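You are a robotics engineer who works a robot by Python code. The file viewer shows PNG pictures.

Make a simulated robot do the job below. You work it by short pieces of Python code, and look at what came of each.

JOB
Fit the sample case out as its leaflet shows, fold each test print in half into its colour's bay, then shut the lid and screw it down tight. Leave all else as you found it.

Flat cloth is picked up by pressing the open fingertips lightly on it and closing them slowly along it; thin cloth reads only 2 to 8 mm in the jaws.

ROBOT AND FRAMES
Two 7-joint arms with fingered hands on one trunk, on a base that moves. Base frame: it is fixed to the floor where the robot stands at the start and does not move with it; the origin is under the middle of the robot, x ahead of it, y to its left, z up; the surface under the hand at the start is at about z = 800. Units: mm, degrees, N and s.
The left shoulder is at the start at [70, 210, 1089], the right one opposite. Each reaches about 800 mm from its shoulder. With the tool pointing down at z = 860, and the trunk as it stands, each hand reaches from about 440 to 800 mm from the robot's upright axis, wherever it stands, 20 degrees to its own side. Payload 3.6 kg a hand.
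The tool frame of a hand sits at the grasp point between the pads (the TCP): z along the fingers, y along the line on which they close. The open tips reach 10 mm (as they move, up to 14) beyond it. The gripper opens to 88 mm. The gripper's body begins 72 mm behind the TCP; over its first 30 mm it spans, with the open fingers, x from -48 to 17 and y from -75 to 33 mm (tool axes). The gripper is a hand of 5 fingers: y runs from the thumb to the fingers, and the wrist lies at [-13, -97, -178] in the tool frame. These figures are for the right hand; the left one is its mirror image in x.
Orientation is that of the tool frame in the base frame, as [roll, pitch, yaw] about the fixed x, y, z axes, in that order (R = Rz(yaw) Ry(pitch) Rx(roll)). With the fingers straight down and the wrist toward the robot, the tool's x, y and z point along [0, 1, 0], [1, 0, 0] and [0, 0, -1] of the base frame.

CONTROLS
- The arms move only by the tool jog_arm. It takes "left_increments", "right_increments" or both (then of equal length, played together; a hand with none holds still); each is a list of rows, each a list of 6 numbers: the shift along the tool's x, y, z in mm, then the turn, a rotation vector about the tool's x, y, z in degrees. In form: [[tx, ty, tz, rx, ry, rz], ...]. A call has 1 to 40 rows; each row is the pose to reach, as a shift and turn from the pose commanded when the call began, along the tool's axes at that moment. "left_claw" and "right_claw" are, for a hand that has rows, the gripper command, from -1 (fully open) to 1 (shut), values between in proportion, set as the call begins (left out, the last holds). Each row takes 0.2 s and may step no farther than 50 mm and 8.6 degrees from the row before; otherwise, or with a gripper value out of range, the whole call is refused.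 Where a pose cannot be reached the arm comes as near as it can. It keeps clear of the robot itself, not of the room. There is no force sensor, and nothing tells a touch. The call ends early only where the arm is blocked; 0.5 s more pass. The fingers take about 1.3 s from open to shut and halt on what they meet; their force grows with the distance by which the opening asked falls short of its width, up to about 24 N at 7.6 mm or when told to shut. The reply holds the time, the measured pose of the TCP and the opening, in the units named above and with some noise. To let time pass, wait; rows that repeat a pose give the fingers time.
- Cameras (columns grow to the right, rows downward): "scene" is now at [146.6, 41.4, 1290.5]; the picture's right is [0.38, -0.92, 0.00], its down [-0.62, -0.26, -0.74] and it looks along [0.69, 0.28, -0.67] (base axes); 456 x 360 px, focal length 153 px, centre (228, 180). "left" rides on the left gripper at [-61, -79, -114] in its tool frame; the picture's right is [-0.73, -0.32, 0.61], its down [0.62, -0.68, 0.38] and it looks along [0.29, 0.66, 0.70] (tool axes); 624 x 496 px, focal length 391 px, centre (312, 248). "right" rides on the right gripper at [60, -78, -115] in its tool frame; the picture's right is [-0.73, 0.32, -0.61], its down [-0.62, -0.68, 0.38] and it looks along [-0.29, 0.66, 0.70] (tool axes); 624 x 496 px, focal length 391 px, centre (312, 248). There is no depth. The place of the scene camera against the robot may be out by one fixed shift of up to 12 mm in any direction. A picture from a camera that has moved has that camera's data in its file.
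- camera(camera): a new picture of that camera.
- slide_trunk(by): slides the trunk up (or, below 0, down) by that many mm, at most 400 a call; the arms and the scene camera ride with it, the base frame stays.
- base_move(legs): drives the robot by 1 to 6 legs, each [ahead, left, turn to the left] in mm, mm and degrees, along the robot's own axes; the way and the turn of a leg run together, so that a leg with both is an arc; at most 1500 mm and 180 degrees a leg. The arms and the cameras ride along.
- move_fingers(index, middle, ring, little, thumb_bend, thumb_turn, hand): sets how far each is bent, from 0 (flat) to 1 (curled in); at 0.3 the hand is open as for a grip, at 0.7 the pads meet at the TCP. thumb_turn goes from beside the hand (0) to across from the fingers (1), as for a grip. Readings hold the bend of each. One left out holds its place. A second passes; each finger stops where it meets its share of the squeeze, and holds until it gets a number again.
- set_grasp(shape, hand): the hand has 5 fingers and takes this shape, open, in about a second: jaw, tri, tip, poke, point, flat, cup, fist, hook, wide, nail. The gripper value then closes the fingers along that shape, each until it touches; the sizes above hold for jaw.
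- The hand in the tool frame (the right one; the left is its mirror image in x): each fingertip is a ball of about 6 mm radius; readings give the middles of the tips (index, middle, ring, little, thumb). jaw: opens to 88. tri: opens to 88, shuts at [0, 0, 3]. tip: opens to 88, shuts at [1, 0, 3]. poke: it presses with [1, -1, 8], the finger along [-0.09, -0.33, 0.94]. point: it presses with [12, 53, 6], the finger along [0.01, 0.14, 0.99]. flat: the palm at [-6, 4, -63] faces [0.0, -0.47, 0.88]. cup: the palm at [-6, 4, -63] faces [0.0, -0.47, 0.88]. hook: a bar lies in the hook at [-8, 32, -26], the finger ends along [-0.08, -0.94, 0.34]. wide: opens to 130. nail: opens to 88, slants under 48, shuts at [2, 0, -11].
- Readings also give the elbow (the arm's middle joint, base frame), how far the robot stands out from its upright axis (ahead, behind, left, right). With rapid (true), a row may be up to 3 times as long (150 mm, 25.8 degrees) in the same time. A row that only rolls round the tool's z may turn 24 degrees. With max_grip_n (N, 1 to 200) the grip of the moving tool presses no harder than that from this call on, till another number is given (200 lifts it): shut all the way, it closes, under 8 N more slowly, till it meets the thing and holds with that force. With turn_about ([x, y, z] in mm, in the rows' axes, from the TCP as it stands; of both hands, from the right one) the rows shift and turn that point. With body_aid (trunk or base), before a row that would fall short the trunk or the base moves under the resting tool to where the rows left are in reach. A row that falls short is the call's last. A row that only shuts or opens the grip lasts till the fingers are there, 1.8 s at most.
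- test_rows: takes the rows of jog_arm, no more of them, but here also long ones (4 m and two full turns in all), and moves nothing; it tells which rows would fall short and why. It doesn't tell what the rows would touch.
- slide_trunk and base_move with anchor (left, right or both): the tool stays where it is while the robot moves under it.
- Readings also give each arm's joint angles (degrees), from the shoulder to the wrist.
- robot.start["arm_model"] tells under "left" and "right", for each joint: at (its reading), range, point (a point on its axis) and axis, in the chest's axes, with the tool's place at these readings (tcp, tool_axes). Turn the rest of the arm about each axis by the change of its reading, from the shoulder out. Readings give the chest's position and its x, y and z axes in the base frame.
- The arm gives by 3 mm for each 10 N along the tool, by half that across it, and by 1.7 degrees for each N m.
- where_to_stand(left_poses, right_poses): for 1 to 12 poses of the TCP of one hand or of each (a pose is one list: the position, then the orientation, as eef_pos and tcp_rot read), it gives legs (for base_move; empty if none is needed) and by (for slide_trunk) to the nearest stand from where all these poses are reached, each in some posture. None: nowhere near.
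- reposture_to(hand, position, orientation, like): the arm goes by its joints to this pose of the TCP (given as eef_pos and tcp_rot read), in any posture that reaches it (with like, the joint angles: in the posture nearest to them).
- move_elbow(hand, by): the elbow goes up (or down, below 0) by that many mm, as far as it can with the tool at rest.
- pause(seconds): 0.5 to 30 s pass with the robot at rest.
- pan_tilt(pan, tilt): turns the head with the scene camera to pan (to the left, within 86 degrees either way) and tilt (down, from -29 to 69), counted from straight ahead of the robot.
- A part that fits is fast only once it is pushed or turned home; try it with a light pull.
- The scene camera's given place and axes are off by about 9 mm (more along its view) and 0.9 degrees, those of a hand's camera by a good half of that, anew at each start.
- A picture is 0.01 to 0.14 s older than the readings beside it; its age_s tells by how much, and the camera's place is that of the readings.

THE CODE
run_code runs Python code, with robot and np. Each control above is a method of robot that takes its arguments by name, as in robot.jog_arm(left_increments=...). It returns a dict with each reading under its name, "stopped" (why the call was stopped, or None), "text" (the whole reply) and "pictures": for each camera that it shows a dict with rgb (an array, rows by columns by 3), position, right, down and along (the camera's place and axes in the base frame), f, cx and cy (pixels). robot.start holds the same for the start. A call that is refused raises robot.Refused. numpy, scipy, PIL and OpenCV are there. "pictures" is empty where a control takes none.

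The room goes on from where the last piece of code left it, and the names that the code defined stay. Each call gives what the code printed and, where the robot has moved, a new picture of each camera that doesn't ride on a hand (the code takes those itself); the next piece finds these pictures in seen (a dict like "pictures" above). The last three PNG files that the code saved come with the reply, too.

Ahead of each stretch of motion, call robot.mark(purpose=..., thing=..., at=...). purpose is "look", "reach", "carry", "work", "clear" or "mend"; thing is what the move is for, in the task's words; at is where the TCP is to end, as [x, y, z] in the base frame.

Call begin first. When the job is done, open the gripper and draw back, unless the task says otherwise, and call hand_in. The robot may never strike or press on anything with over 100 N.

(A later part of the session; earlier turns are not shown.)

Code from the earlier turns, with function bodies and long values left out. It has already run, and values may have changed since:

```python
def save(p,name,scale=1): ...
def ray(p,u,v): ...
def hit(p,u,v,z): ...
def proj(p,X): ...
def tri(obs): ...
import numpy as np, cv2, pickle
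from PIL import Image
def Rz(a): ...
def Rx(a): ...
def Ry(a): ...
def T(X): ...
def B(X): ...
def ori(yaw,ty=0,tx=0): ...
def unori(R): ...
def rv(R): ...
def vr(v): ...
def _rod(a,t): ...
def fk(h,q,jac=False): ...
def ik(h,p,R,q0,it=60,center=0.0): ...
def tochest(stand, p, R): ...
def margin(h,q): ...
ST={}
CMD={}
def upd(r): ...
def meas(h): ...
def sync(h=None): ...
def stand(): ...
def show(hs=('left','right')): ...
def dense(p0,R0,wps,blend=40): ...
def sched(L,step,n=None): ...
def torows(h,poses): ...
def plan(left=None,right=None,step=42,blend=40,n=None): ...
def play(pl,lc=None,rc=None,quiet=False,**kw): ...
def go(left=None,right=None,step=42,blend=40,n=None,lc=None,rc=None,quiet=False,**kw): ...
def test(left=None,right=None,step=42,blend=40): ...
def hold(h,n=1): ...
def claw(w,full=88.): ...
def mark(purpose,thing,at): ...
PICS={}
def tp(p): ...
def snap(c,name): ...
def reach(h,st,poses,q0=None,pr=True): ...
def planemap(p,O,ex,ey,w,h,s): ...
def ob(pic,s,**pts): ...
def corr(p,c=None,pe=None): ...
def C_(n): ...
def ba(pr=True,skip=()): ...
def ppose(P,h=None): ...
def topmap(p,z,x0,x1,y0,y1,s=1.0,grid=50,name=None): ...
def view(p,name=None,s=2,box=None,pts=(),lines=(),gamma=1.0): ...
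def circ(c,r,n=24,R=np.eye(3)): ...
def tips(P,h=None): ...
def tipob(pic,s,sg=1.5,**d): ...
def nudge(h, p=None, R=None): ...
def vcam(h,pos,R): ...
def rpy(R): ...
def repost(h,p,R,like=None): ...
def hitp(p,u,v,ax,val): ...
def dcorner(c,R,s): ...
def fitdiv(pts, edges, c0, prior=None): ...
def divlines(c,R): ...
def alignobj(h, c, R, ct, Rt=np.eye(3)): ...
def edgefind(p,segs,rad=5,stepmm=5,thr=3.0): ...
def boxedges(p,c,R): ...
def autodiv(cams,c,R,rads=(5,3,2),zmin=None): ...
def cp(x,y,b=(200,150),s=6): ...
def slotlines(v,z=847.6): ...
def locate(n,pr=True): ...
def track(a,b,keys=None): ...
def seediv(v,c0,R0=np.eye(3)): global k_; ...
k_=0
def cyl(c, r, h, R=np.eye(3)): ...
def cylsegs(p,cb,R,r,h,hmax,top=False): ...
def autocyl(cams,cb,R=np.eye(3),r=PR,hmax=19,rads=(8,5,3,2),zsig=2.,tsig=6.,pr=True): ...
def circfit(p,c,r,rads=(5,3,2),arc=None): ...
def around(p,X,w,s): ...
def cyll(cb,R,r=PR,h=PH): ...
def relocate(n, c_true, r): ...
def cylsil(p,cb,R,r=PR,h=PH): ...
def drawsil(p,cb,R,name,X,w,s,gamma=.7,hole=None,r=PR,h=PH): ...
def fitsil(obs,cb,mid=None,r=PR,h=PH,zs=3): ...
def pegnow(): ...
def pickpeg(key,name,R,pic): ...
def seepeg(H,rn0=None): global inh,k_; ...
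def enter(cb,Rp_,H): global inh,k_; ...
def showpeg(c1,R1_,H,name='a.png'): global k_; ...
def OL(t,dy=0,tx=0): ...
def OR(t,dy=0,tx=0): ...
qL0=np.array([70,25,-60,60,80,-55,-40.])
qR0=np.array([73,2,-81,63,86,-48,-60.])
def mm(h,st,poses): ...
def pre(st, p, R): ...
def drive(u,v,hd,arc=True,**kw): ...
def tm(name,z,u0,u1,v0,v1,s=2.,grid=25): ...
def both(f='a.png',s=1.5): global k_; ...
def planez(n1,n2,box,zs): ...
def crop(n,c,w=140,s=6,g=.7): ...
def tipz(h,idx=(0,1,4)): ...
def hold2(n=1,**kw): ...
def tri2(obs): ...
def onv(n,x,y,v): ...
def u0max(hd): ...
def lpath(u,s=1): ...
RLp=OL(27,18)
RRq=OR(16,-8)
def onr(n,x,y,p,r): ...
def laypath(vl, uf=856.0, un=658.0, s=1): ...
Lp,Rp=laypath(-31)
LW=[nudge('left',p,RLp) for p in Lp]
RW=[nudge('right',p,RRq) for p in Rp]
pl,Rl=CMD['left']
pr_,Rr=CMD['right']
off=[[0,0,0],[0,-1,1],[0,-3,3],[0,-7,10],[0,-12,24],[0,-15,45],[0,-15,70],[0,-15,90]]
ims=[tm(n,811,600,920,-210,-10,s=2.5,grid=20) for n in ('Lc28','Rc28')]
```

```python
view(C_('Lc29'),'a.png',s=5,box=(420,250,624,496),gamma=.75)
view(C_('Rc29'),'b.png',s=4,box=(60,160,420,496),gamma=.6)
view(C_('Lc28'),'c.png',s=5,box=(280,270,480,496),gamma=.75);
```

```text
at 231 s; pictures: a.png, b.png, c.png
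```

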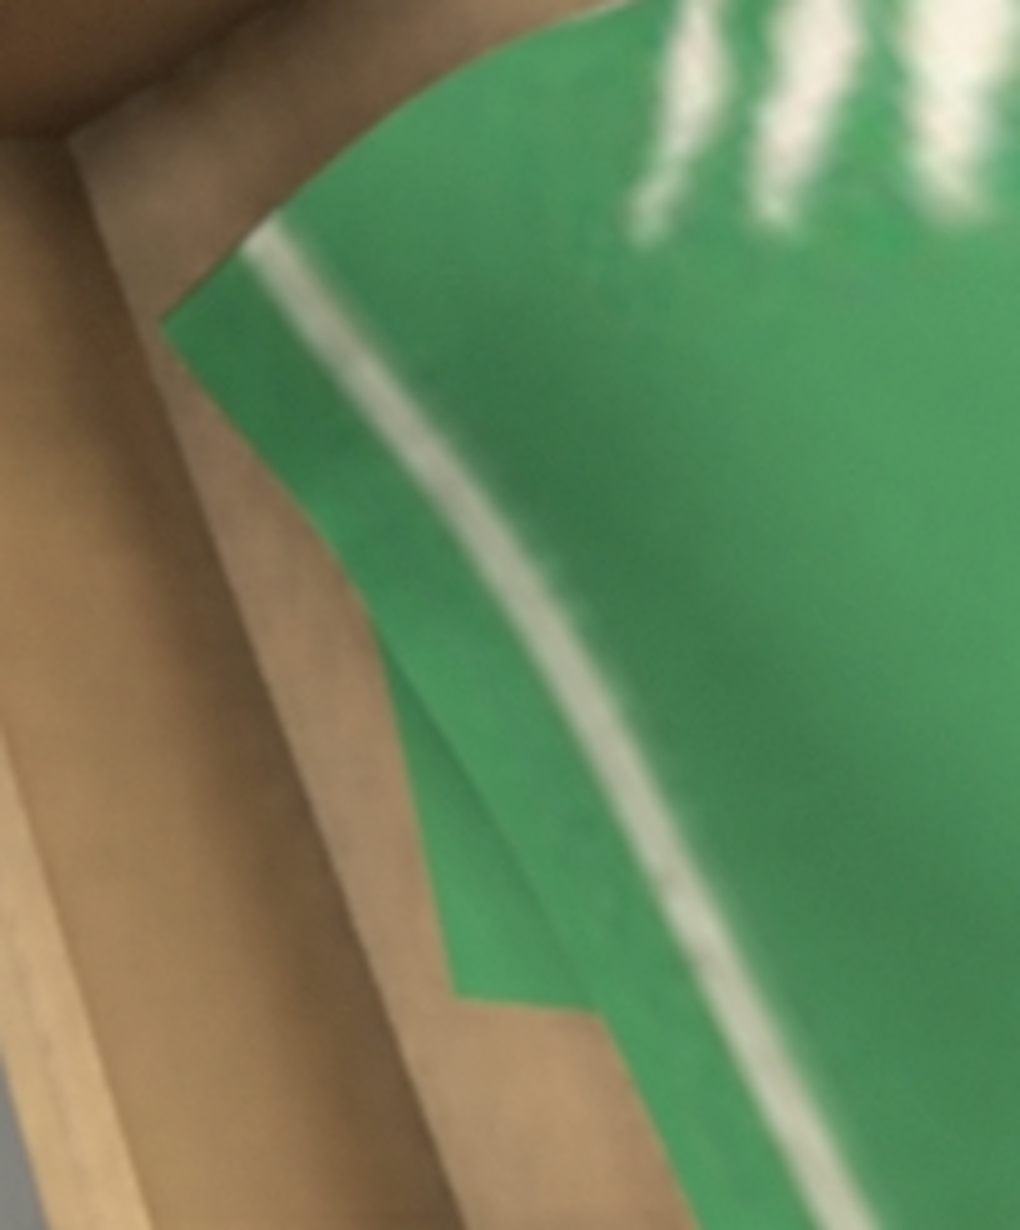

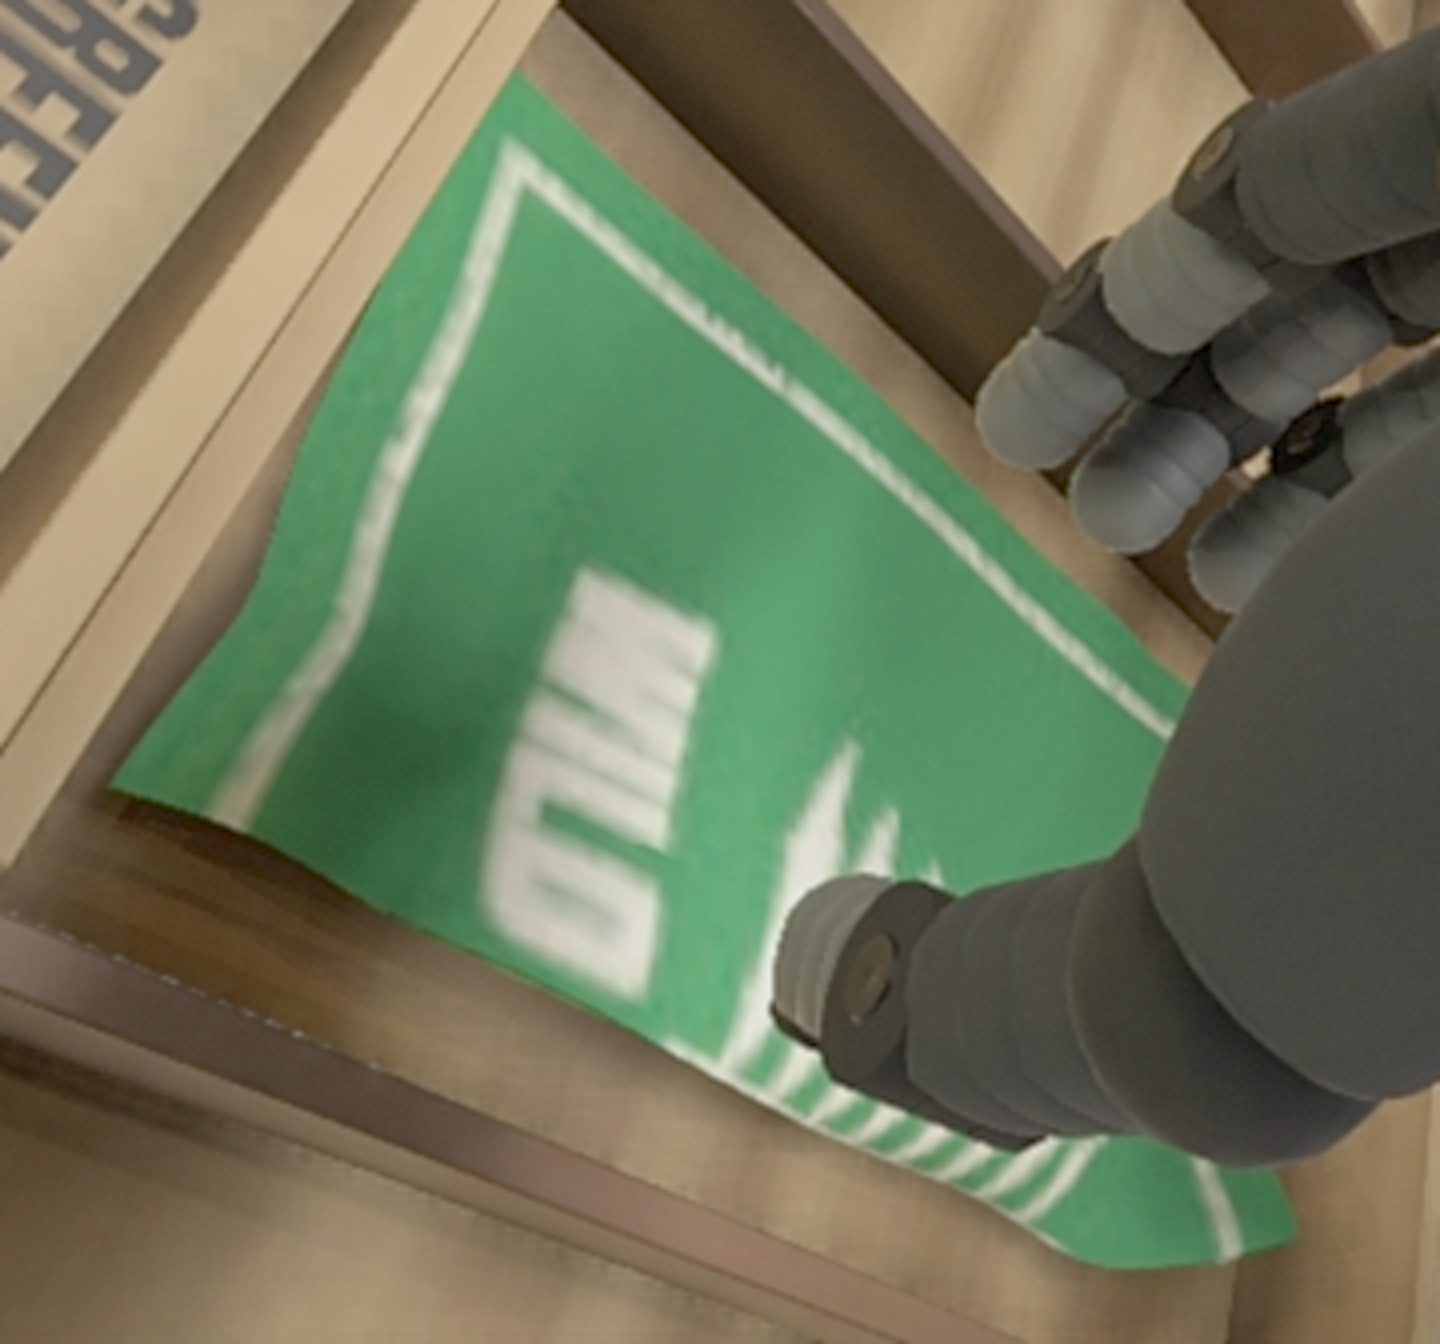

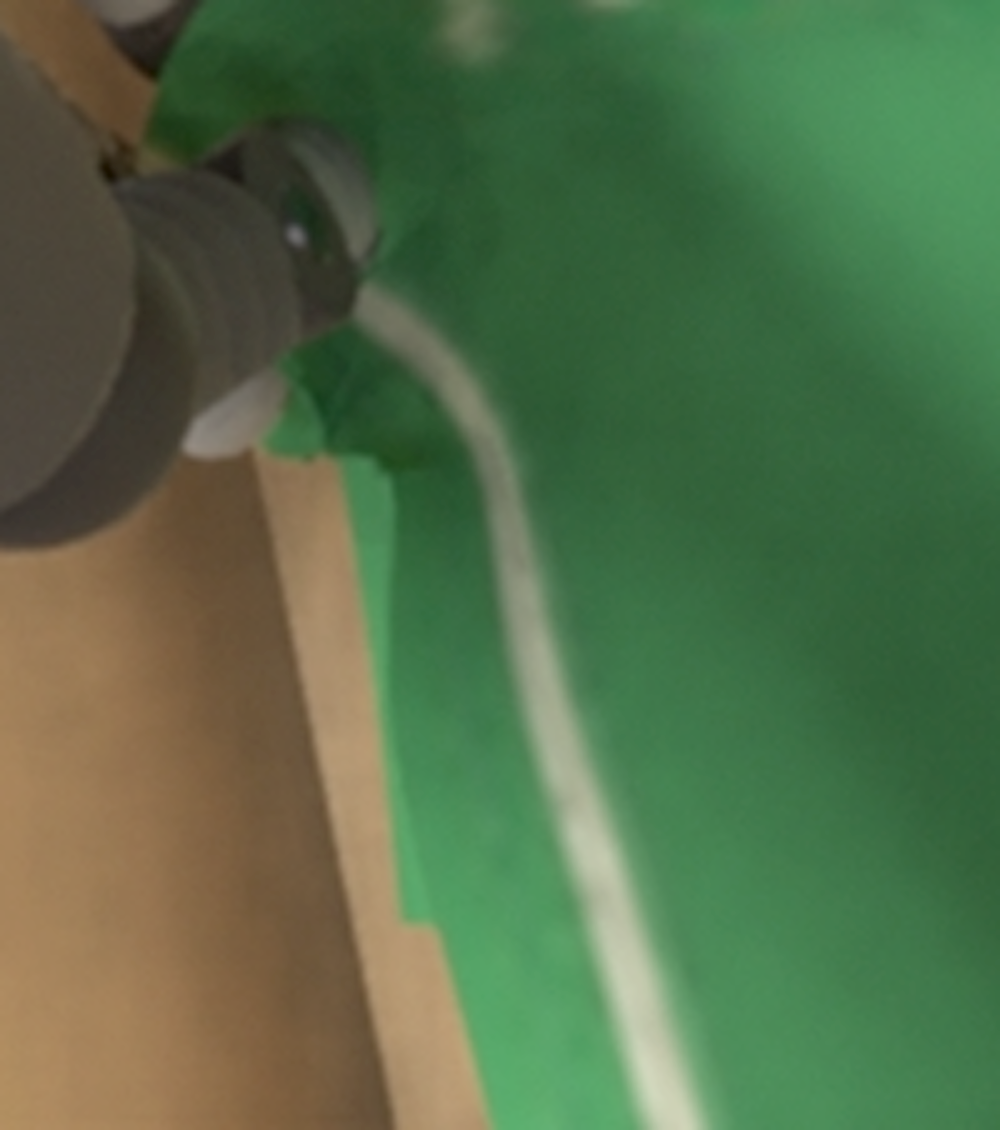

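```python
print(tri2([('Lc29',(452.6,314.6)),('Rc29',(383.8,469.5))]),tri2([('Lc29',(471,295.6)),('Rc29',(368,474.3))]))
c=C_('Lc29')
for px in [(420+455/5,250+997/5),(420+603/5,250+1013/5),(420+375/5,250+630/5),(420+68/5,250+138/5),(420+465/5,250+1228/5)]: print(hit(c,*px,809),hit(c,*px,807))
for t,dy,tx in [(30,25,5),(33,25,0),(30,35,5)]:
    R=OL(t,dy,tx); reach('left',stand(),[(np.array([878,-92,815.]),R),(np.array([878,-50,815.]),R)])
    print('cam',R@[-61,-79,-114])
# curled fingers of the left hand as the right camera saw them earlier
P=PICS['R47']['st']; print(type(P))
view(C_('R47'),'a.png',s=5,box=(230,0,440,160),gamma=.6);
```

```text
[ 870.2  -151.85  835.74] [ 860.93 -158.49  828.09]
[887.   -84.89 809.  ] [888.63 -84.71 807.  ]
[871.44 -82.02 809.  ] [872.91 -81.81 807.  ]
[ 879.49 -119.65  809.  ] [ 881.04 -119.83  807.  ]
[ 895.51 -185.5   809.  ] [ 897.23 -186.38  807.  ]
[896.12 -64.78 809.  ] [897.85 -64.38 807.  ]
   [878. -92. 815.] [-65.  30.   5.] q [72, 21, -65, 37, 63, -45, -43] e 0.0 0.0 m 35 elb [ 503.   65. 1008.]
   [878. -50. 815.] [-65.  30.   5.] q [70, 27, -63, 42, 64, -45, -46] e 0.0 0.0 m 36 elb [ 500.  100. 1004.]
cam [-131.52   14.54   73.81]
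   [878. -92. 815.] [-65.  33.   0.] q [68, 25, -63, 45, 61, -40, -43] e 0.0 0.0 m 41 elb [498.  90. 995.]
   [878. -50. 815.] [-65.  33.   0.] q [66, 31, -61, 49, 64, -41, -47] e 0.0 0.0 m 40 elb [492. 121. 991.]
cam [-136.02   23.74   62.39]
   [878. -92. 815.] [-55.  30.   5.] q [73, 19, -68, 38, 53, -46, -26] e 0.0 0.0 m 35 elb [ 504.   57. 1010.]
   [878. -50. 815.] [-55.  30.   5.] q [71, 26, -67, 44, 54, -46, -28] e 0.0 0.0 m 35 elb [ 501.   94. 1006.]
cam [-132.05   -8.52   73.81]
<class 'dict'>
at 231 s; pictures: a.png
```

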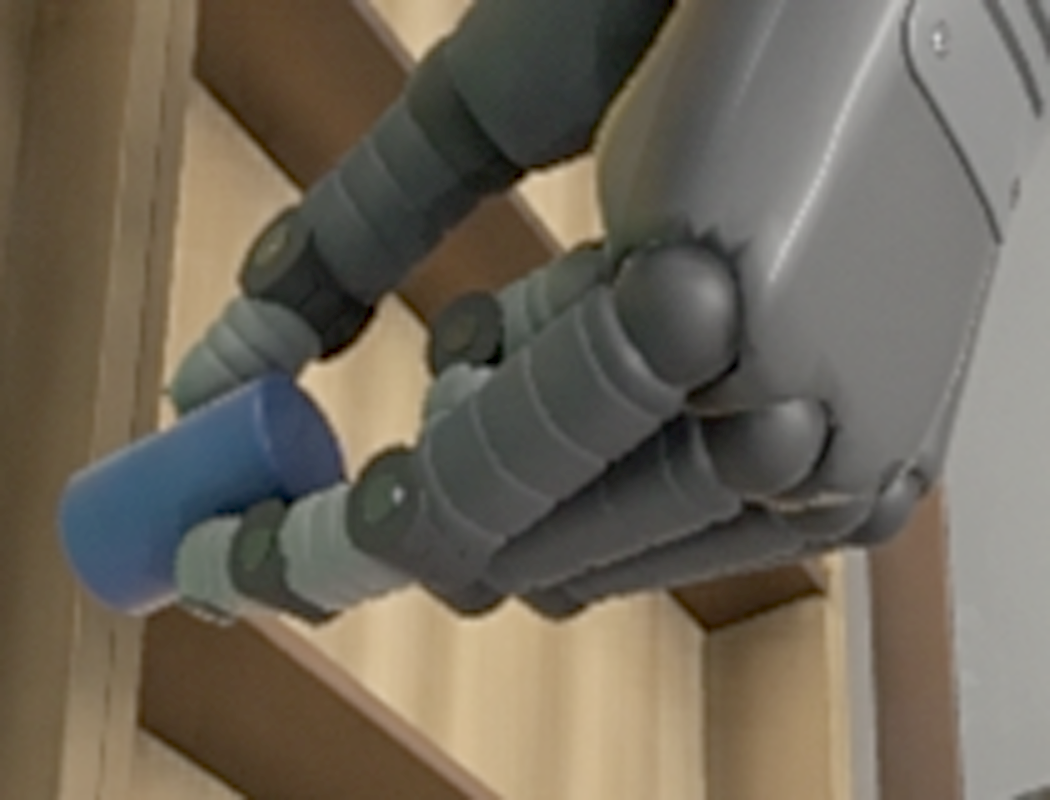

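```python
mark('mend','green print',[881,-93,814])
upd(robot.set_grasp(shape='poke',hand='left'))
print(ST['left_fingertips'])
RK=OL(31,13,8)
tipc=np.array(ST['left_fingertips'][0])
tgt=np.array([881.5,-93,814.])   # ball centre when it rests on the cloth
p0=tgt-RK@tipc
reach('left',stand(),[(p0,RK),(p0+[0,40,0],RK)])
print('thumb',np.round(p0+RK@ST['left_fingertips'][4]))
w=nudge('left',p0+[0,0,22],RK)
go(left=[(w[0]+[-6,-4,20],w[1]),w],step=28,blend=15)
print(tipz('left',(0,1,2,3,4)))
both()
```

```text
[[-1.1, 4.5, 4.2], [7.8, -1.6, -35.2], [21.6, -5.6, -42.2], [31.3, -7.0, -48.2], [-9.9, 1.3, -31.9]]
   [879. -90. 819.] [-77.  31.   8.] q [73, 20, -62, 32, 71, -47, -64] e 0.0 0.0 m 30 elb [ 505.   60. 1014.]
   [879. -50. 819.] [-77.  31.   8.] q [71, 26, -61, 37, 73, -48, -65] e 0.0 0.0 m 33 elb [ 502.   93. 1008.]
thumb [ 856. -101.  840.]
left [878.  -88.3 844.8] [-77.   30.8   7.6] w 0.1 dcmd [-1.4  7.8  0.1] [ 0.1  0.4 -0.5] q [74, 22, -62, 37, 70, -50, -60] elb [ 504.   76. 1022.]
t 234.4 stand [  82.6 -117.9  -16.  1087.4] stopped None
[[877.8, -88.1, 840.8], [864.0, -93.6, 881.4], [872.4, -89.8, 895.0], [878.0, -88.2, 905.6], [856.6, -94.9, 872.1]]
pics 30
at 234 s; pictures: scene, a.png
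```

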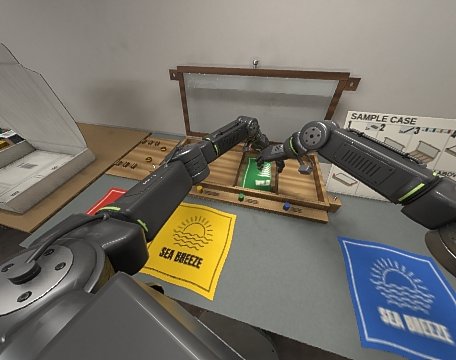

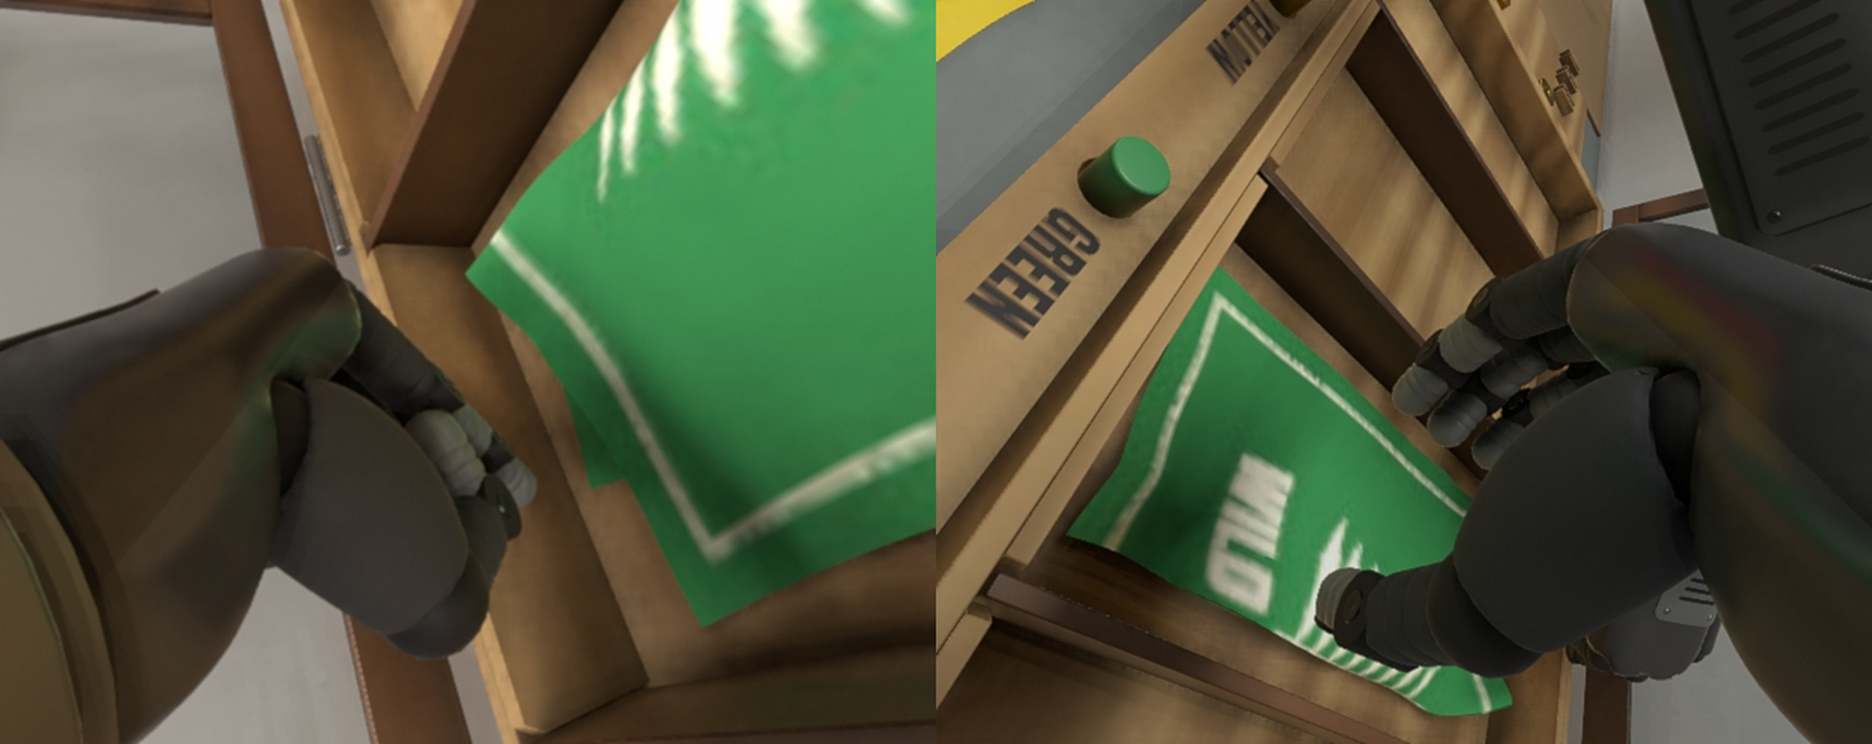

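```python
c=C_('Lc30')
cn=hit(c,395.3,325.3,808); print(cn,hit(c,419,319,808),hit(c,378,263,808),hit(c,470,418,809),hit(c,432,455,807))
def tipnow(h,i=0):
    p,R=meas(h); return p+R@np.array([-1,4.5,4.2])
tgt=np.r_[cn[0]-6,cn[1]-8,812.5]
p,R=CMD['left']; d=tgt-tipnow('left')
play({'left':[(p+d+[0,0,14],R),(p+d+[0,0,5],R),(p+d,R)]})
print(tipnow('left'))
p,R=CMD['left']
play({'left':[(p+[0,k,0],R) for k in (3,7,11,15)]})
print(tipnow('left'))
both()
```

```text
[887.43 -84.39 808.  ] [872.46 -81.35 808.  ] [ 881.49 -112.77  808.  ] [868.82 -41.65 809.  ] [899.21 -31.76 807.  ]
left [878.1 -89.6 818. ] [-77.   31.1   7.3] w 0.1 dcmd [-2.4  7.   1. ] [-0.1  0.  -0.6] q [72, 19, -61, 32, 71, -47, -64] elb [ 500.   60. 1013.]
t 235.5 stand [  80.5 -117.5  -16.  1089.1] stopped None
[880.52 -93.12 813.43]
left [878.4 -77.3 818.7] [-77.3  31.1   7.6] w 0.1 dcmd [-2.   4.4  1.7] [ 0.2  0.1 -0.8] q [72, 22, -60, 35, 71, -47, -64] elb [ 502.   74. 1011.]
t 236.8 stand [  80.7 -117.7  -16.  1089. ] stopped None
[880.85 -80.79 814.11]
pics 31
at 237 s; pictures: scene, a.png
```

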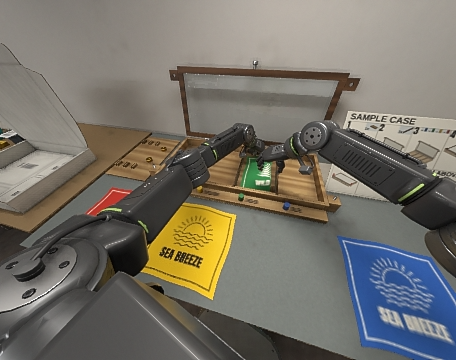

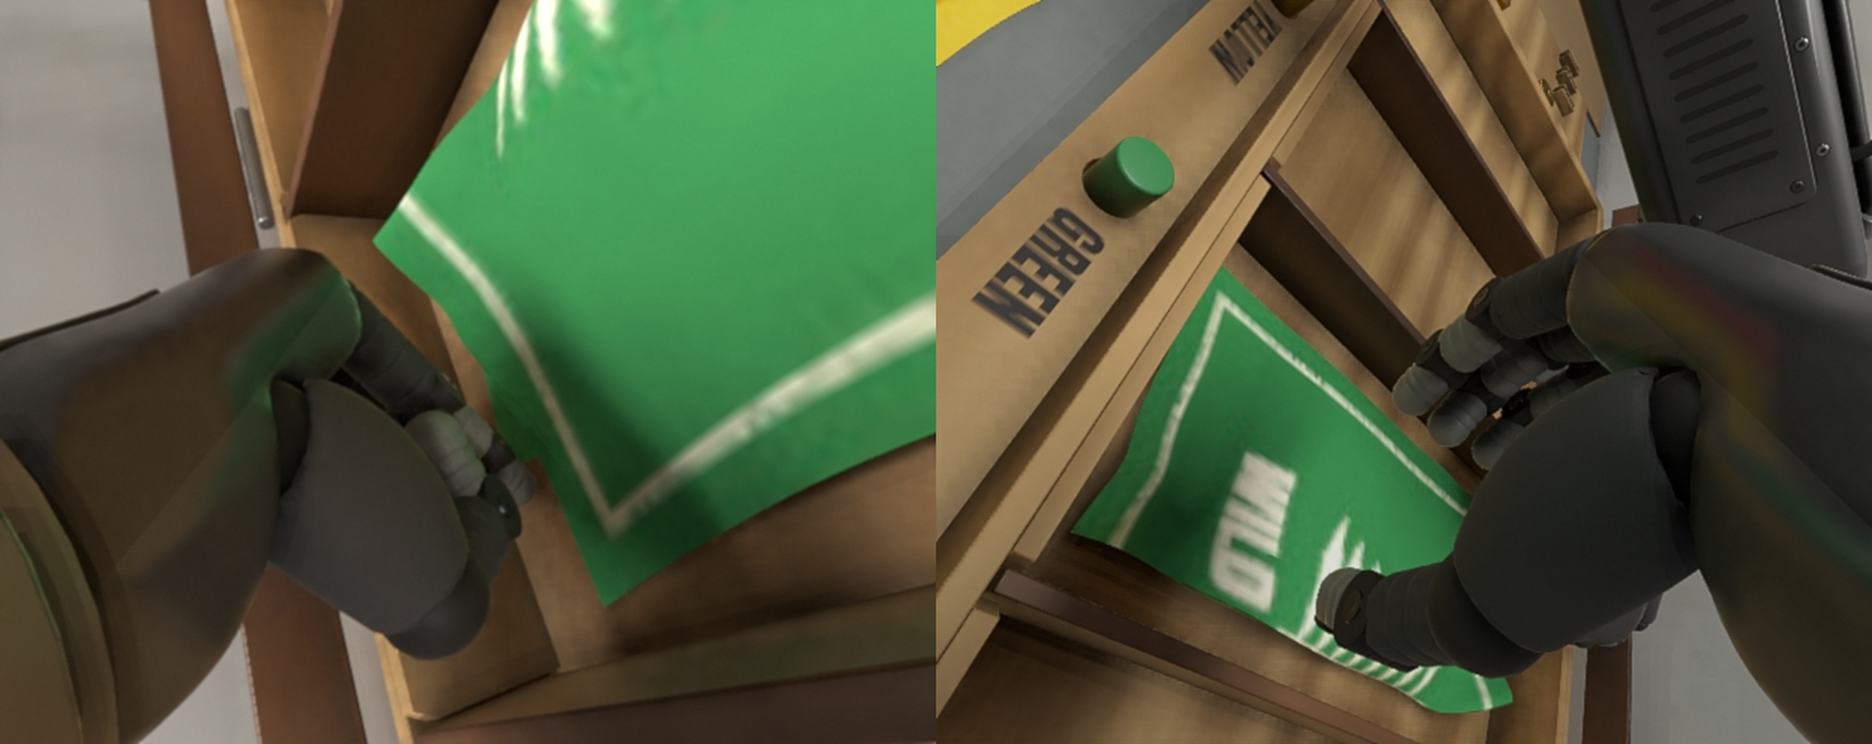

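```python
c=C_('Lc31')
print('tip px',proj(c,tipnow('left')))
for z in (807,808,809): print(z,'edge x',hit(c,541/1.5,458/1.5,z),'top corner',hit(c,608/1.5,606/1.5,z),'floor corner',hit(c,560/1.5,671/1.5,z))
print(tri2([('Lc30',(470,418)),('Lc31',(608/1.5,606/1.5))]),tri2([('Lc30',(432,455)),('Lc31',(560/1.5,671/1.5))]),tri2([('Lc29',(420+455/5,250+997/5)),('Lc30',(395.3,325.3))]))
view(c,'a.png',s=8,box=(290,230,430,370),gamma=.6,pts=[tipnow('left'),tipnow('left')-[0,0,6],cn]);
```

```text
tip px [335.12 314.16]
807 edge x [872.53 -79.84 807.  ] top corner [869.66 -41.57 807.  ] floor corner [898.34 -31.08 807.  ]
808 edge x [871.22 -79.42 808.  ] top corner [868.39 -41.57 808.  ] floor corner [896.76 -31.2  808.  ]
809 edge x [869.92 -79.   809.  ] top corner [867.12 -41.57 809.  ] floor corner [895.17 -31.31 809.  ]
[873.25 -41.37 804.33] [903.44 -30.92 803.67] [888.78 -84.69 806.82]
at 237 s; pictures: a.png
```

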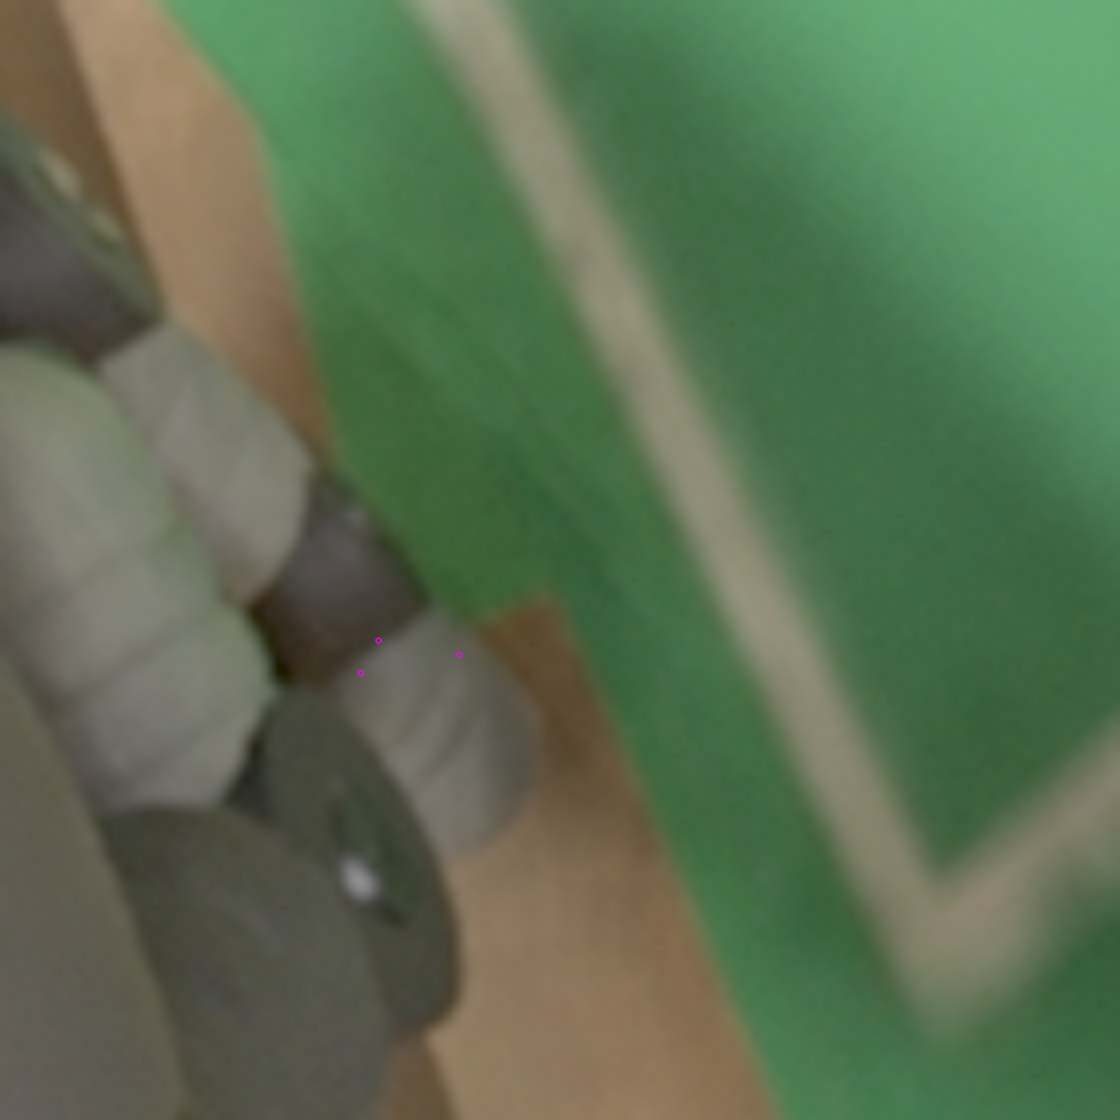

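```python
print(ST['left_fingertips'][0])
def tipnow(h,i=0):
    p,R=meas(h); return p+R@np.array([-1,-1,2.5])
print(tipnow('left'),proj(C_('Lc31'),tipnow('left')))
p,R=CMD['left']; d=np.array([881.5,-94,812.])-tipnow('left')
play({'left':[(p+d*[.6,.6,0]+[0,0,2],R),(p+d*[1,1,0]+[0,0,1],R),(p+d,R)]})
print(tipnow('left'),ST['left_fingertips'][0])
snap('left','L53'); view(C_('L53'),'a.png',s=6,box=(270,230,450,410),gamma=.6,pts=[tipnow('left'),tipnow('left')-[0,0,6],cn]);
```

```text
[-2.2, 0.2, 3.2]
[878.49 -75.97 816.17] [337.62 324.2 ]
left [880.4 -93.2 817.5] [-76.8  31.6   6.9] w 0.1 dcmd [-3.   6.6  4.7] [-0.3 -0.5 -0.7] q [73, 17, -59, 28, 71, -45, -67] elb [ 499.   47. 1015.]
t 238.0 stand [  78.8 -115.3  -15.9 1088.8] stopped None
[880.51 -91.81 814.96] [-2.1, -1.6, 2.4]
at 238 s; pictures: scene, a.png
```

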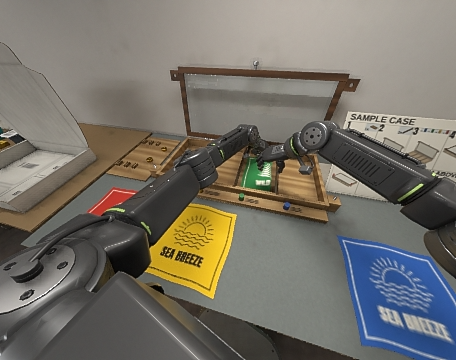

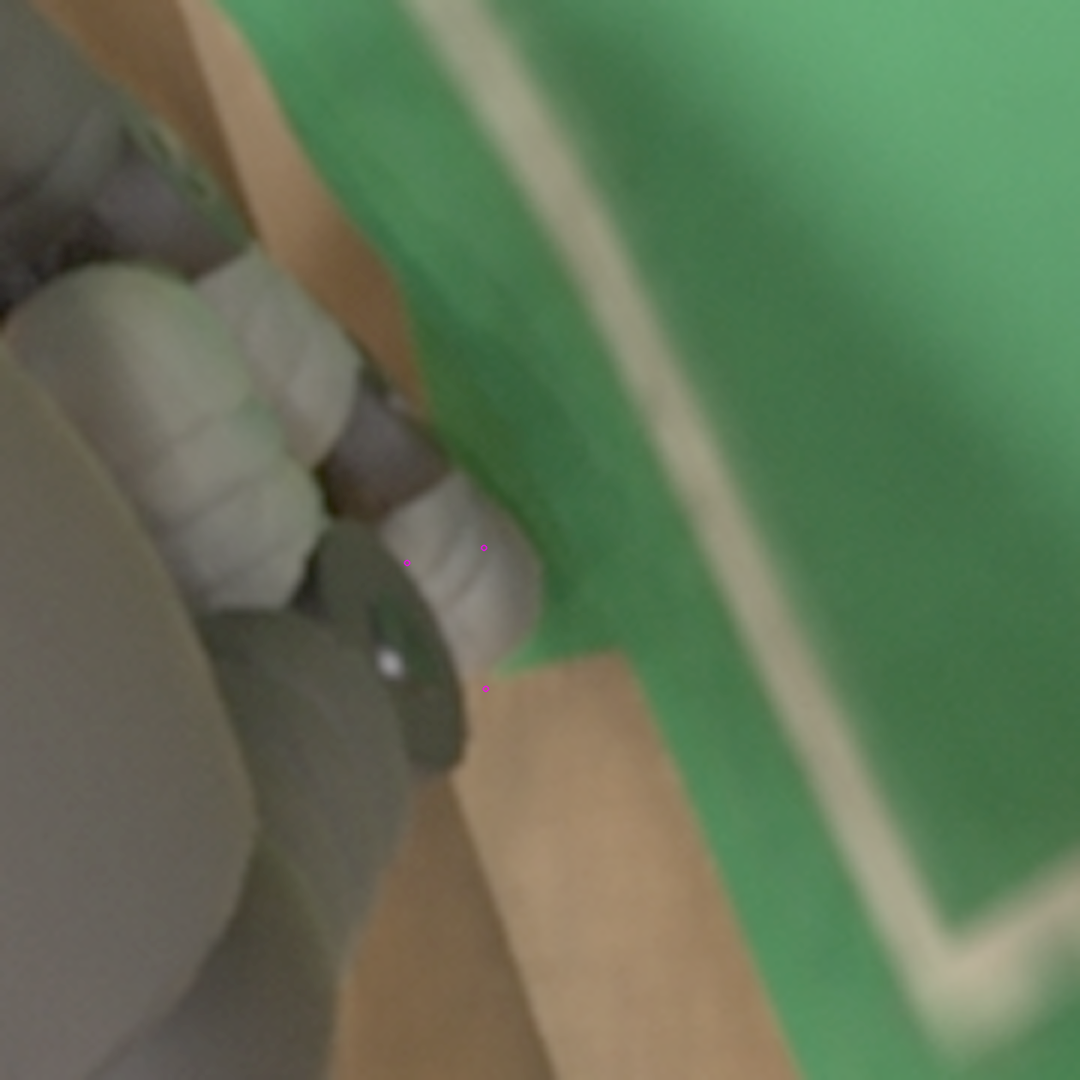

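```python
p,R=CMD['left']
play({'left':[(p+[0,k,0],R) for k in (3,7,11,15,18)]})
print(tipnow('left'),ST['left_fingertips'][0])
snap('left','L54'); view(C_('L54'),'a.png',s=2,gamma=.7,pts=[cn]);
```

```text
left [879.5 -84.2 817.9] [-77.9  32.3   6.7] w 0.1 dcmd [-4.  -2.5  5.1] [-0.3 -1.2 -1.9] q [72, 20, -59, 32, 72, -46, -68] elb [ 501.   65. 1008.]
t 239.6 stand [  77.1 -120.   -16.  1088.2] stopped None
[879.62 -82.85 815.37] [-1.3, -0.1, 2.2]
at 240 s; pictures: scene, a.png
```

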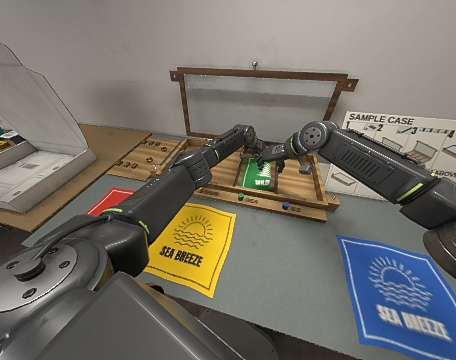

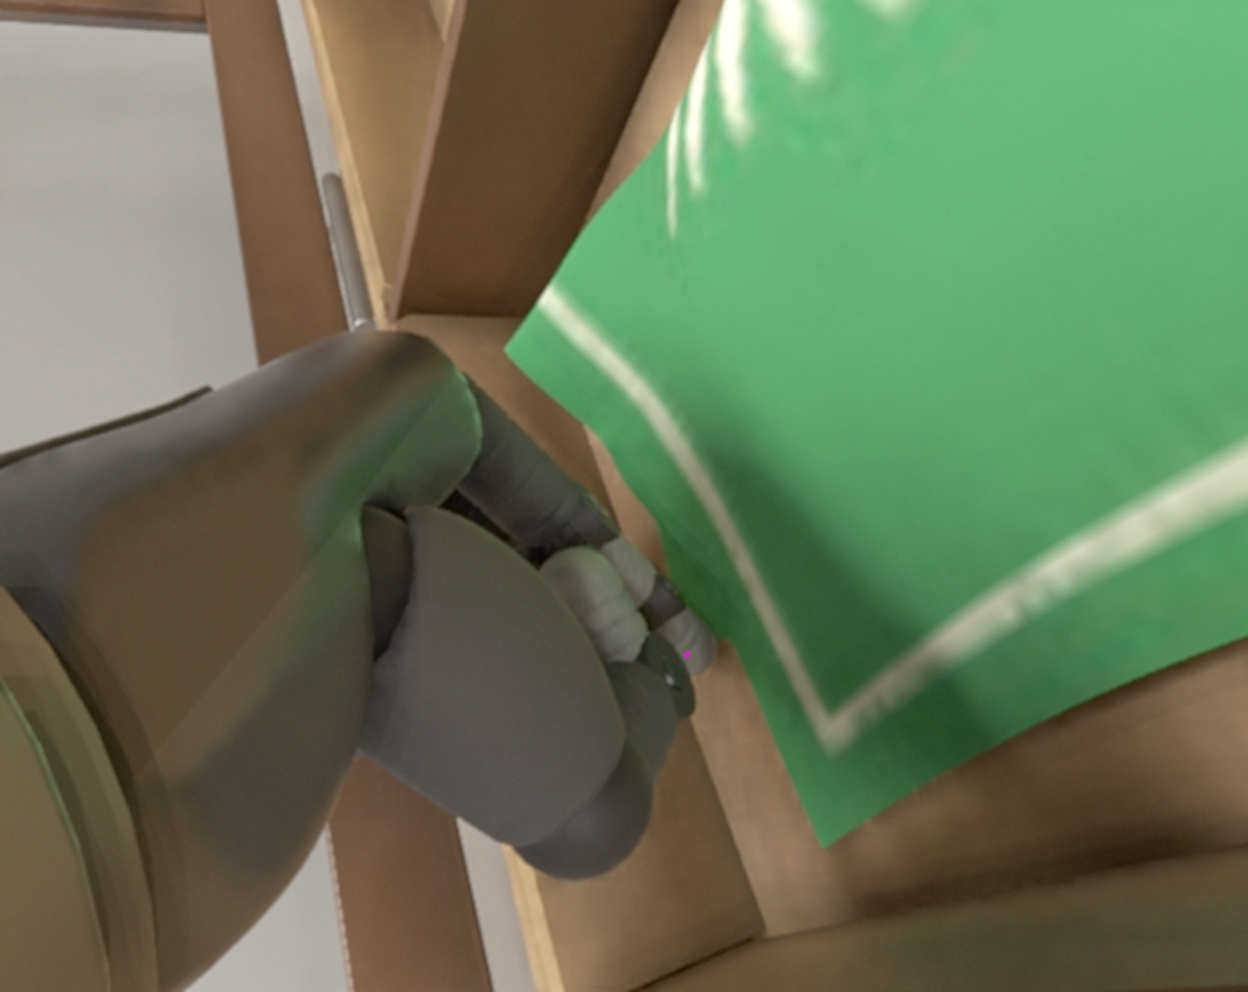

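```python
tp=np.array([-12,52,1.])
for yaw,ty,tx in [(-8,25,0),(-8,22,-5),(-15,25,-3)]:
    R=ori(yaw,ty,tx); p0=np.array([881.5,-95,813.])-R@tp
    reach('left',stand(),[(p0+[0,0,60],R),(p0,R),(p0+[0,40,0],R)])
    print('cam',np.round(p0+R@[-61,-79,-114]),'wrist',np.round(p0+R@[13,-97,-178]),'finger',R@[0,.14,.99])
print('right wrist',np.round(meas('right')[0]+meas('right')[1]@[-13,-97,-178]))
```

```text
[831. -77. 879.] [-8. 25.  0.] q [83, 22, -85, 53, 42, -74, 37] e 0.0 0.0 m 7 elb [ 507.   65. 1058.]
   [831. -77. 819.] [-8. 25.  0.] q [80, 20, -91, 49, 42, -67, 41] e 0.0 0.0 m 14 elb [ 504.   55. 1036.]
   [831. -37. 819.] [-8. 25.  0.] q [80, 27, -93, 55, 43, -66, 42] e 0.0 0.0 m 15 elb [ 503.   93. 1040.]
cam [ 739. -169.  897.] wrist [ 727. -127.  986.] finger [ 0.2   0.39 -0.9 ]
   [832. -75. 874.] [-8. 22. -5.] q [79, 27, -80, 61, 36, -72, 40] e 0.0 0.0 m 9 elb [ 503.   92. 1041.]
   [832. -75. 814.] [-8. 22. -5.] q [76, 25, -86, 57, 35, -65, 45] e 0.0 0.0 m 16 elb [ 500.   84. 1022.]
   [832. -35. 814.] [-8. 22. -5.] q [76, 32, -87, 62, 36, -63, 45] e 0.0 0.0 m 18 elb [ 496.  118. 1026.]
cam [ 731. -159.  890.] wrist [ 714. -111.  976.] finger [ 0.27  0.33 -0.9 ]
   [834. -70. 877.] [-15.  25.  -3.] q [79, 28, -79, 62, 37, -69, 32] e 0.0 0.0 m 12 elb [ 502.   98. 1042.]
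   [834. -70. 817.] [-15.  25.  -3.] q [76, 26, -84, 57, 36, -63, 37] e 0.0 0.0 m 18 elb [ 499.   90. 1021.]
   [834. -30. 817.] [-15.  25.  -3.] q [76, 33, -85, 62, 37, -61, 36] e 0.0 0.0 m 20 elb [ 495.  124. 1024.]
cam [ 726. -147.  890.] wrist [ 716. -102.  979.] finger [ 0.29  0.35 -0.89]
right wrist [ 606. -241. 1093.]
at 240 s; pictures: none, as the robot has not moved
```

```python
def ev(h,st,poses):
    q=qL0 if h=='left' else qR0; m=99; els=[]
    for p,R in poses:
        q,e,er,pts=ik(h,*tochest(st,p,R),q,center=.1)
        els.append(Rz(st[2])@pts[3]+[st[0],st[1],st[3]]); m=min(m,margin(h,q)-3*e-5*er)
    return m,np.array(els)
for hd in (-35,-25,-15,0):
  for u0 in (-130,-60,10):
    row=[]
    for v0 in (-160,-220,-280,-340):
        st=[u0,v0,hd,1089]
        l,_=ev('left',st,[(np.array([503,-514,z]),OL(17)) for z in (807,950)])
        r,el=ev('right',st,[(np.array([303,-504,z]),OR(10)) for z in (807,950)])
        row.append('L%4d R%4d e%4d'%(l,r,el[:,1].min()))
    print(hd,u0,' | '.join(row))
```

```text
-35 -130 L  21 R   2 e-615 | L  22 R   7 e-669 | L  22 R  11 e-715 | L  21 R  14 e-754
-35 -60 L  22 R   6 e-654 | L  22 R  11 e-707 | L  22 R  15 e-754 | L  21 R  18 e-793
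-35 10 L  22 R   8 e-674 | L  21 R  13 e-730 | L  20 R  17 e-780 | L  19 R  21 e-821
-25 -130 L -89 R   5 e-647 | L  22 R   9 e-699 | L  22 R  13 e-744 | L  22 R  17 e-782
-25 -60 L  22 R   7 e-675 | L  23 R  12 e-728 | L  23 R  16 e-775 | L  23 R  20 e-814
-25 10 L  23 R   7 e-688 | L  23 R  13 e-745 | L  23 R  17 e-796 | L  22 R  14 e-838
-15 -130 L-266 R   6 e-666 | L -65 R  10 e-718 | L  21 R  14 e-764 | L  22 R  18 e-802
-15 -60 L -20 R   6 e-685 | L  19 R  11 e-740 | L  24 R  16 e-789 | L  24 R  20 e-829
-15 10 L  10 R   5 e-690 | L  24 R  11 e-750 | L  24 R   9 e-805 | L  24 R   6 e-849
0 -130 L-463 R   3 e-673 | L-221 R   9 e-727 | L-106 R  13 e-777 | L -23 R  17 e-818
0 -60 L-404 R   9 e-680 | L-152 R  12 e-739 | L   5 R  12 e-794 | L  19 R   9 e-838
0 10 L-388 R  12 e-676 | L   0 R   6 e-739 | L  14 R -19 e-799 | L  25 R -65 e-849
at 240 s; pictures: none, as the robot has not moved
```

```python
SB=[-100,-225,-30]
bL=np.array([503,-514,808.]); bR=np.array([303,-504,808.])
mark('mend','green print',[833,-73,815])
RK=ori(-12,22,-5); p0=np.array([881.5,-95,813.])-RK@tp
p,R=CMD['left']
wr=pre(SB,bR+[0,0,105],OR(10,0,-.8))
pr_,Rr=CMD['right']
go(left=[(p+[-3,-8,20],R),(np.array([850,-85,862.]),ori(-50,26,0)),(p0+[-8,-5,45],RK)],right=[(pr_+[-35,-30,0],Rr),(np.array([565,-255,917.]),wr[1]),wr],blend=15,rc=-1)
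upd(robot.set_grasp(shape='point',hand='left')); 
w=nudge('left',p0+[0,0,14],RK); go(left=[w],step=16)
print(ST['left_fingertips']); print(tipz('left',(0,1,2,3,4)))
def tipnow(h,i=0):
    p,R=meas(h); return p+R@np.array(ST[h+'_fingertips'][i])
snap('left','L55'); view(C_('L55'),'a.png',s=2,gamma=.7,pts=[cn,tipnow('left')]);
```

```text
left [825.  -70.4 856. ] [-12.4  22.5  -4.8] w 0.1 dcmd [-0.3  6.7 -3.2] [ 0.5  0.1 -0.3] q [70, 28, -66, 68, 26, -74, 33] elb [ 495.  108. 1001.]
right [ 538.3 -294.2  910.3] [103.4  -9.4  -0.9] w 82.0 dcmd [ 2.7 -1.  -2.7] [-0.   0.6 -0.6] q [85, 35, -83, 92, 117, -70, -71] elb [ 301. -558. 1068.]
t 242.9 stand [  81.7 -117.1  -16.  1087.5] stopped None
left [833.9 -72.2 829. ] [-12.3  21.8  -4.9] w 80.8 dcmd [ 0.1  6.5 -2.5] [ 0.4  0.2 -0.6] q [68, 27, -67, 63, 26, -69, 35] elb [493. 101. 994.]
t 245.5 stand [  82.1 -118.6  -16.  1089.1] stopped None
[[-12.2, 51.6, 0.1], [7.8, -5.4, -48.6], [21.2, -8.2, -53.0], [31.0, -8.2, -55.7], [-15.3, 26.4, -23.4]]
[[881.3, -95.8, 828.5], [822.3, -80.5, 876.4], [821.5, -69.2, 885.3], [823.0, -61.2, 891.4], [852.6, -100.6, 847.1]]
Traceback (most recent call last):
  File "code134", line 14, in <module>
    snap('left','L55'); view(C_('L55'),'a.png',s=2,gamma=.7,pts=[cn,tipnow('left')]);
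    ~~~~^^^^^^^^^^^^^^
TypeError: 'numpy.ndarray' object is not callable
at 245 s; pictures: scene
```

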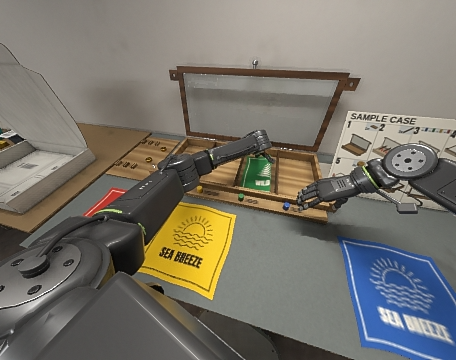

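```python
import dis
tpv=np.array([-12,52,1.])
dis.dis(snap)
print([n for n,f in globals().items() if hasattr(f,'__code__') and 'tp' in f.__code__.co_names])
print({k:(v if k not in('rgb','st') else type(v)) for k,v in PICS['L54'].items()})
r=robot.camera(camera='left'); q=r['pictures']['left']; print({k:v for k,v in q.items() if k!='rgb'})
dis.dis(T)
```

```text
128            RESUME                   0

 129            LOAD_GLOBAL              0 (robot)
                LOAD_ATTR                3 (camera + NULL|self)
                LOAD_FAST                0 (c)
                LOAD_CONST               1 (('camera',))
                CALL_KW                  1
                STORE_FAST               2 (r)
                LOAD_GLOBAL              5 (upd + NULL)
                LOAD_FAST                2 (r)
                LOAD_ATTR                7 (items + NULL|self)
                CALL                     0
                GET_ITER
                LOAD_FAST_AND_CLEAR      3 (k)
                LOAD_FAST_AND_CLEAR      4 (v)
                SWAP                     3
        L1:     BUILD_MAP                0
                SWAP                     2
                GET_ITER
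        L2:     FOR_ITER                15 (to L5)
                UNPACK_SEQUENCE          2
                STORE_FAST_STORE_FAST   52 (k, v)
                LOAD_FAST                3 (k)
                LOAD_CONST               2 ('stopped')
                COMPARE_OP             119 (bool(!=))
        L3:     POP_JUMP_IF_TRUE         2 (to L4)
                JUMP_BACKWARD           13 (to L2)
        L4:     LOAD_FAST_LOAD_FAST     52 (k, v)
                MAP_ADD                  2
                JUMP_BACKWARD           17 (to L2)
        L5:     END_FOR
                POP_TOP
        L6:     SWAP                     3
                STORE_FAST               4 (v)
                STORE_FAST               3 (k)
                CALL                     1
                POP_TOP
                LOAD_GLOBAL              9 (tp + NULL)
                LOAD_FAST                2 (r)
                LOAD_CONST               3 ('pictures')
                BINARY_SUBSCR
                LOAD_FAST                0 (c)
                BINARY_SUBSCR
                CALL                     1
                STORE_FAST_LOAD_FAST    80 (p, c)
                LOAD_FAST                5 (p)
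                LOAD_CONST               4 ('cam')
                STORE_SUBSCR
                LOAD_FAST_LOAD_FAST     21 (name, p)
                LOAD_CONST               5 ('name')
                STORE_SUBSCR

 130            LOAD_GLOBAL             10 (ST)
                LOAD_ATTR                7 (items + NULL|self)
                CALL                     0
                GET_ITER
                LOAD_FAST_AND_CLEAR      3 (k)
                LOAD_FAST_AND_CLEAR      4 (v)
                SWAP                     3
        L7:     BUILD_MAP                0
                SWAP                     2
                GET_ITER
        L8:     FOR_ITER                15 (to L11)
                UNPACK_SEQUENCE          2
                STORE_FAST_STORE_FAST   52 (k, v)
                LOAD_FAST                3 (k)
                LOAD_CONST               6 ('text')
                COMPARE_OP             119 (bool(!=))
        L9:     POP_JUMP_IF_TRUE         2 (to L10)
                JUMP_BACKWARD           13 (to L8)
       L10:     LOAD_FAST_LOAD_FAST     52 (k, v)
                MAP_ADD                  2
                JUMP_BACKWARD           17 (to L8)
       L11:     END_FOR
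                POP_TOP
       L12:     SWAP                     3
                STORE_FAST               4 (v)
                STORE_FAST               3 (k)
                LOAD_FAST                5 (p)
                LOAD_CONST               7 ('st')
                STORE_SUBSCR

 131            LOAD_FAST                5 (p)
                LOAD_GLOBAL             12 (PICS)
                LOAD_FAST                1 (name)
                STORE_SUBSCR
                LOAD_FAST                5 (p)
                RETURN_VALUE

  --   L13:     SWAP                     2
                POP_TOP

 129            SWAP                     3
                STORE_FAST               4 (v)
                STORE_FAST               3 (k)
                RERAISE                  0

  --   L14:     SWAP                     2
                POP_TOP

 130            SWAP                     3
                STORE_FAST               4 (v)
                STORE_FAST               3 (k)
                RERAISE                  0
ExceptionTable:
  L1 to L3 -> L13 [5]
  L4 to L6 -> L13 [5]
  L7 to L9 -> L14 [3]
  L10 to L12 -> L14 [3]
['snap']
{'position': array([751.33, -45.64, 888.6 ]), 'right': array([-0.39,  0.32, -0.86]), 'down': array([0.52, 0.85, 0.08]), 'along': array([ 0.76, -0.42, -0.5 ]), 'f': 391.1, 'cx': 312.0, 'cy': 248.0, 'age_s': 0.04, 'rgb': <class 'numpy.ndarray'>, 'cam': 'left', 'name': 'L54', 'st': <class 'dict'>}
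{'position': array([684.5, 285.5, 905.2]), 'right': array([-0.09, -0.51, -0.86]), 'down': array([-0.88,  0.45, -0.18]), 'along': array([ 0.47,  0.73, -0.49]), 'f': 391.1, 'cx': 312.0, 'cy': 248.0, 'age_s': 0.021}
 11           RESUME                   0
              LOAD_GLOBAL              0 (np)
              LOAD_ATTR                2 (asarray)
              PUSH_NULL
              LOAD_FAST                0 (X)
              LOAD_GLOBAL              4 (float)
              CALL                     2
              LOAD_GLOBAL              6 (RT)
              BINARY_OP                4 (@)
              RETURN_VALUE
at 245 s; pictures: none, as the robot has not moved
```

```python
def tp(p):
    p=dict(p)
    for k in ('position','right','down','along'): p[k]=T(p[k])
    return p
snap('left','L55'); view(C_('L55'),'a.png',s=2,gamma=.7,pts=[cn,tipnow('left')]);
```

```text
at 245 s; pictures: a.png
```

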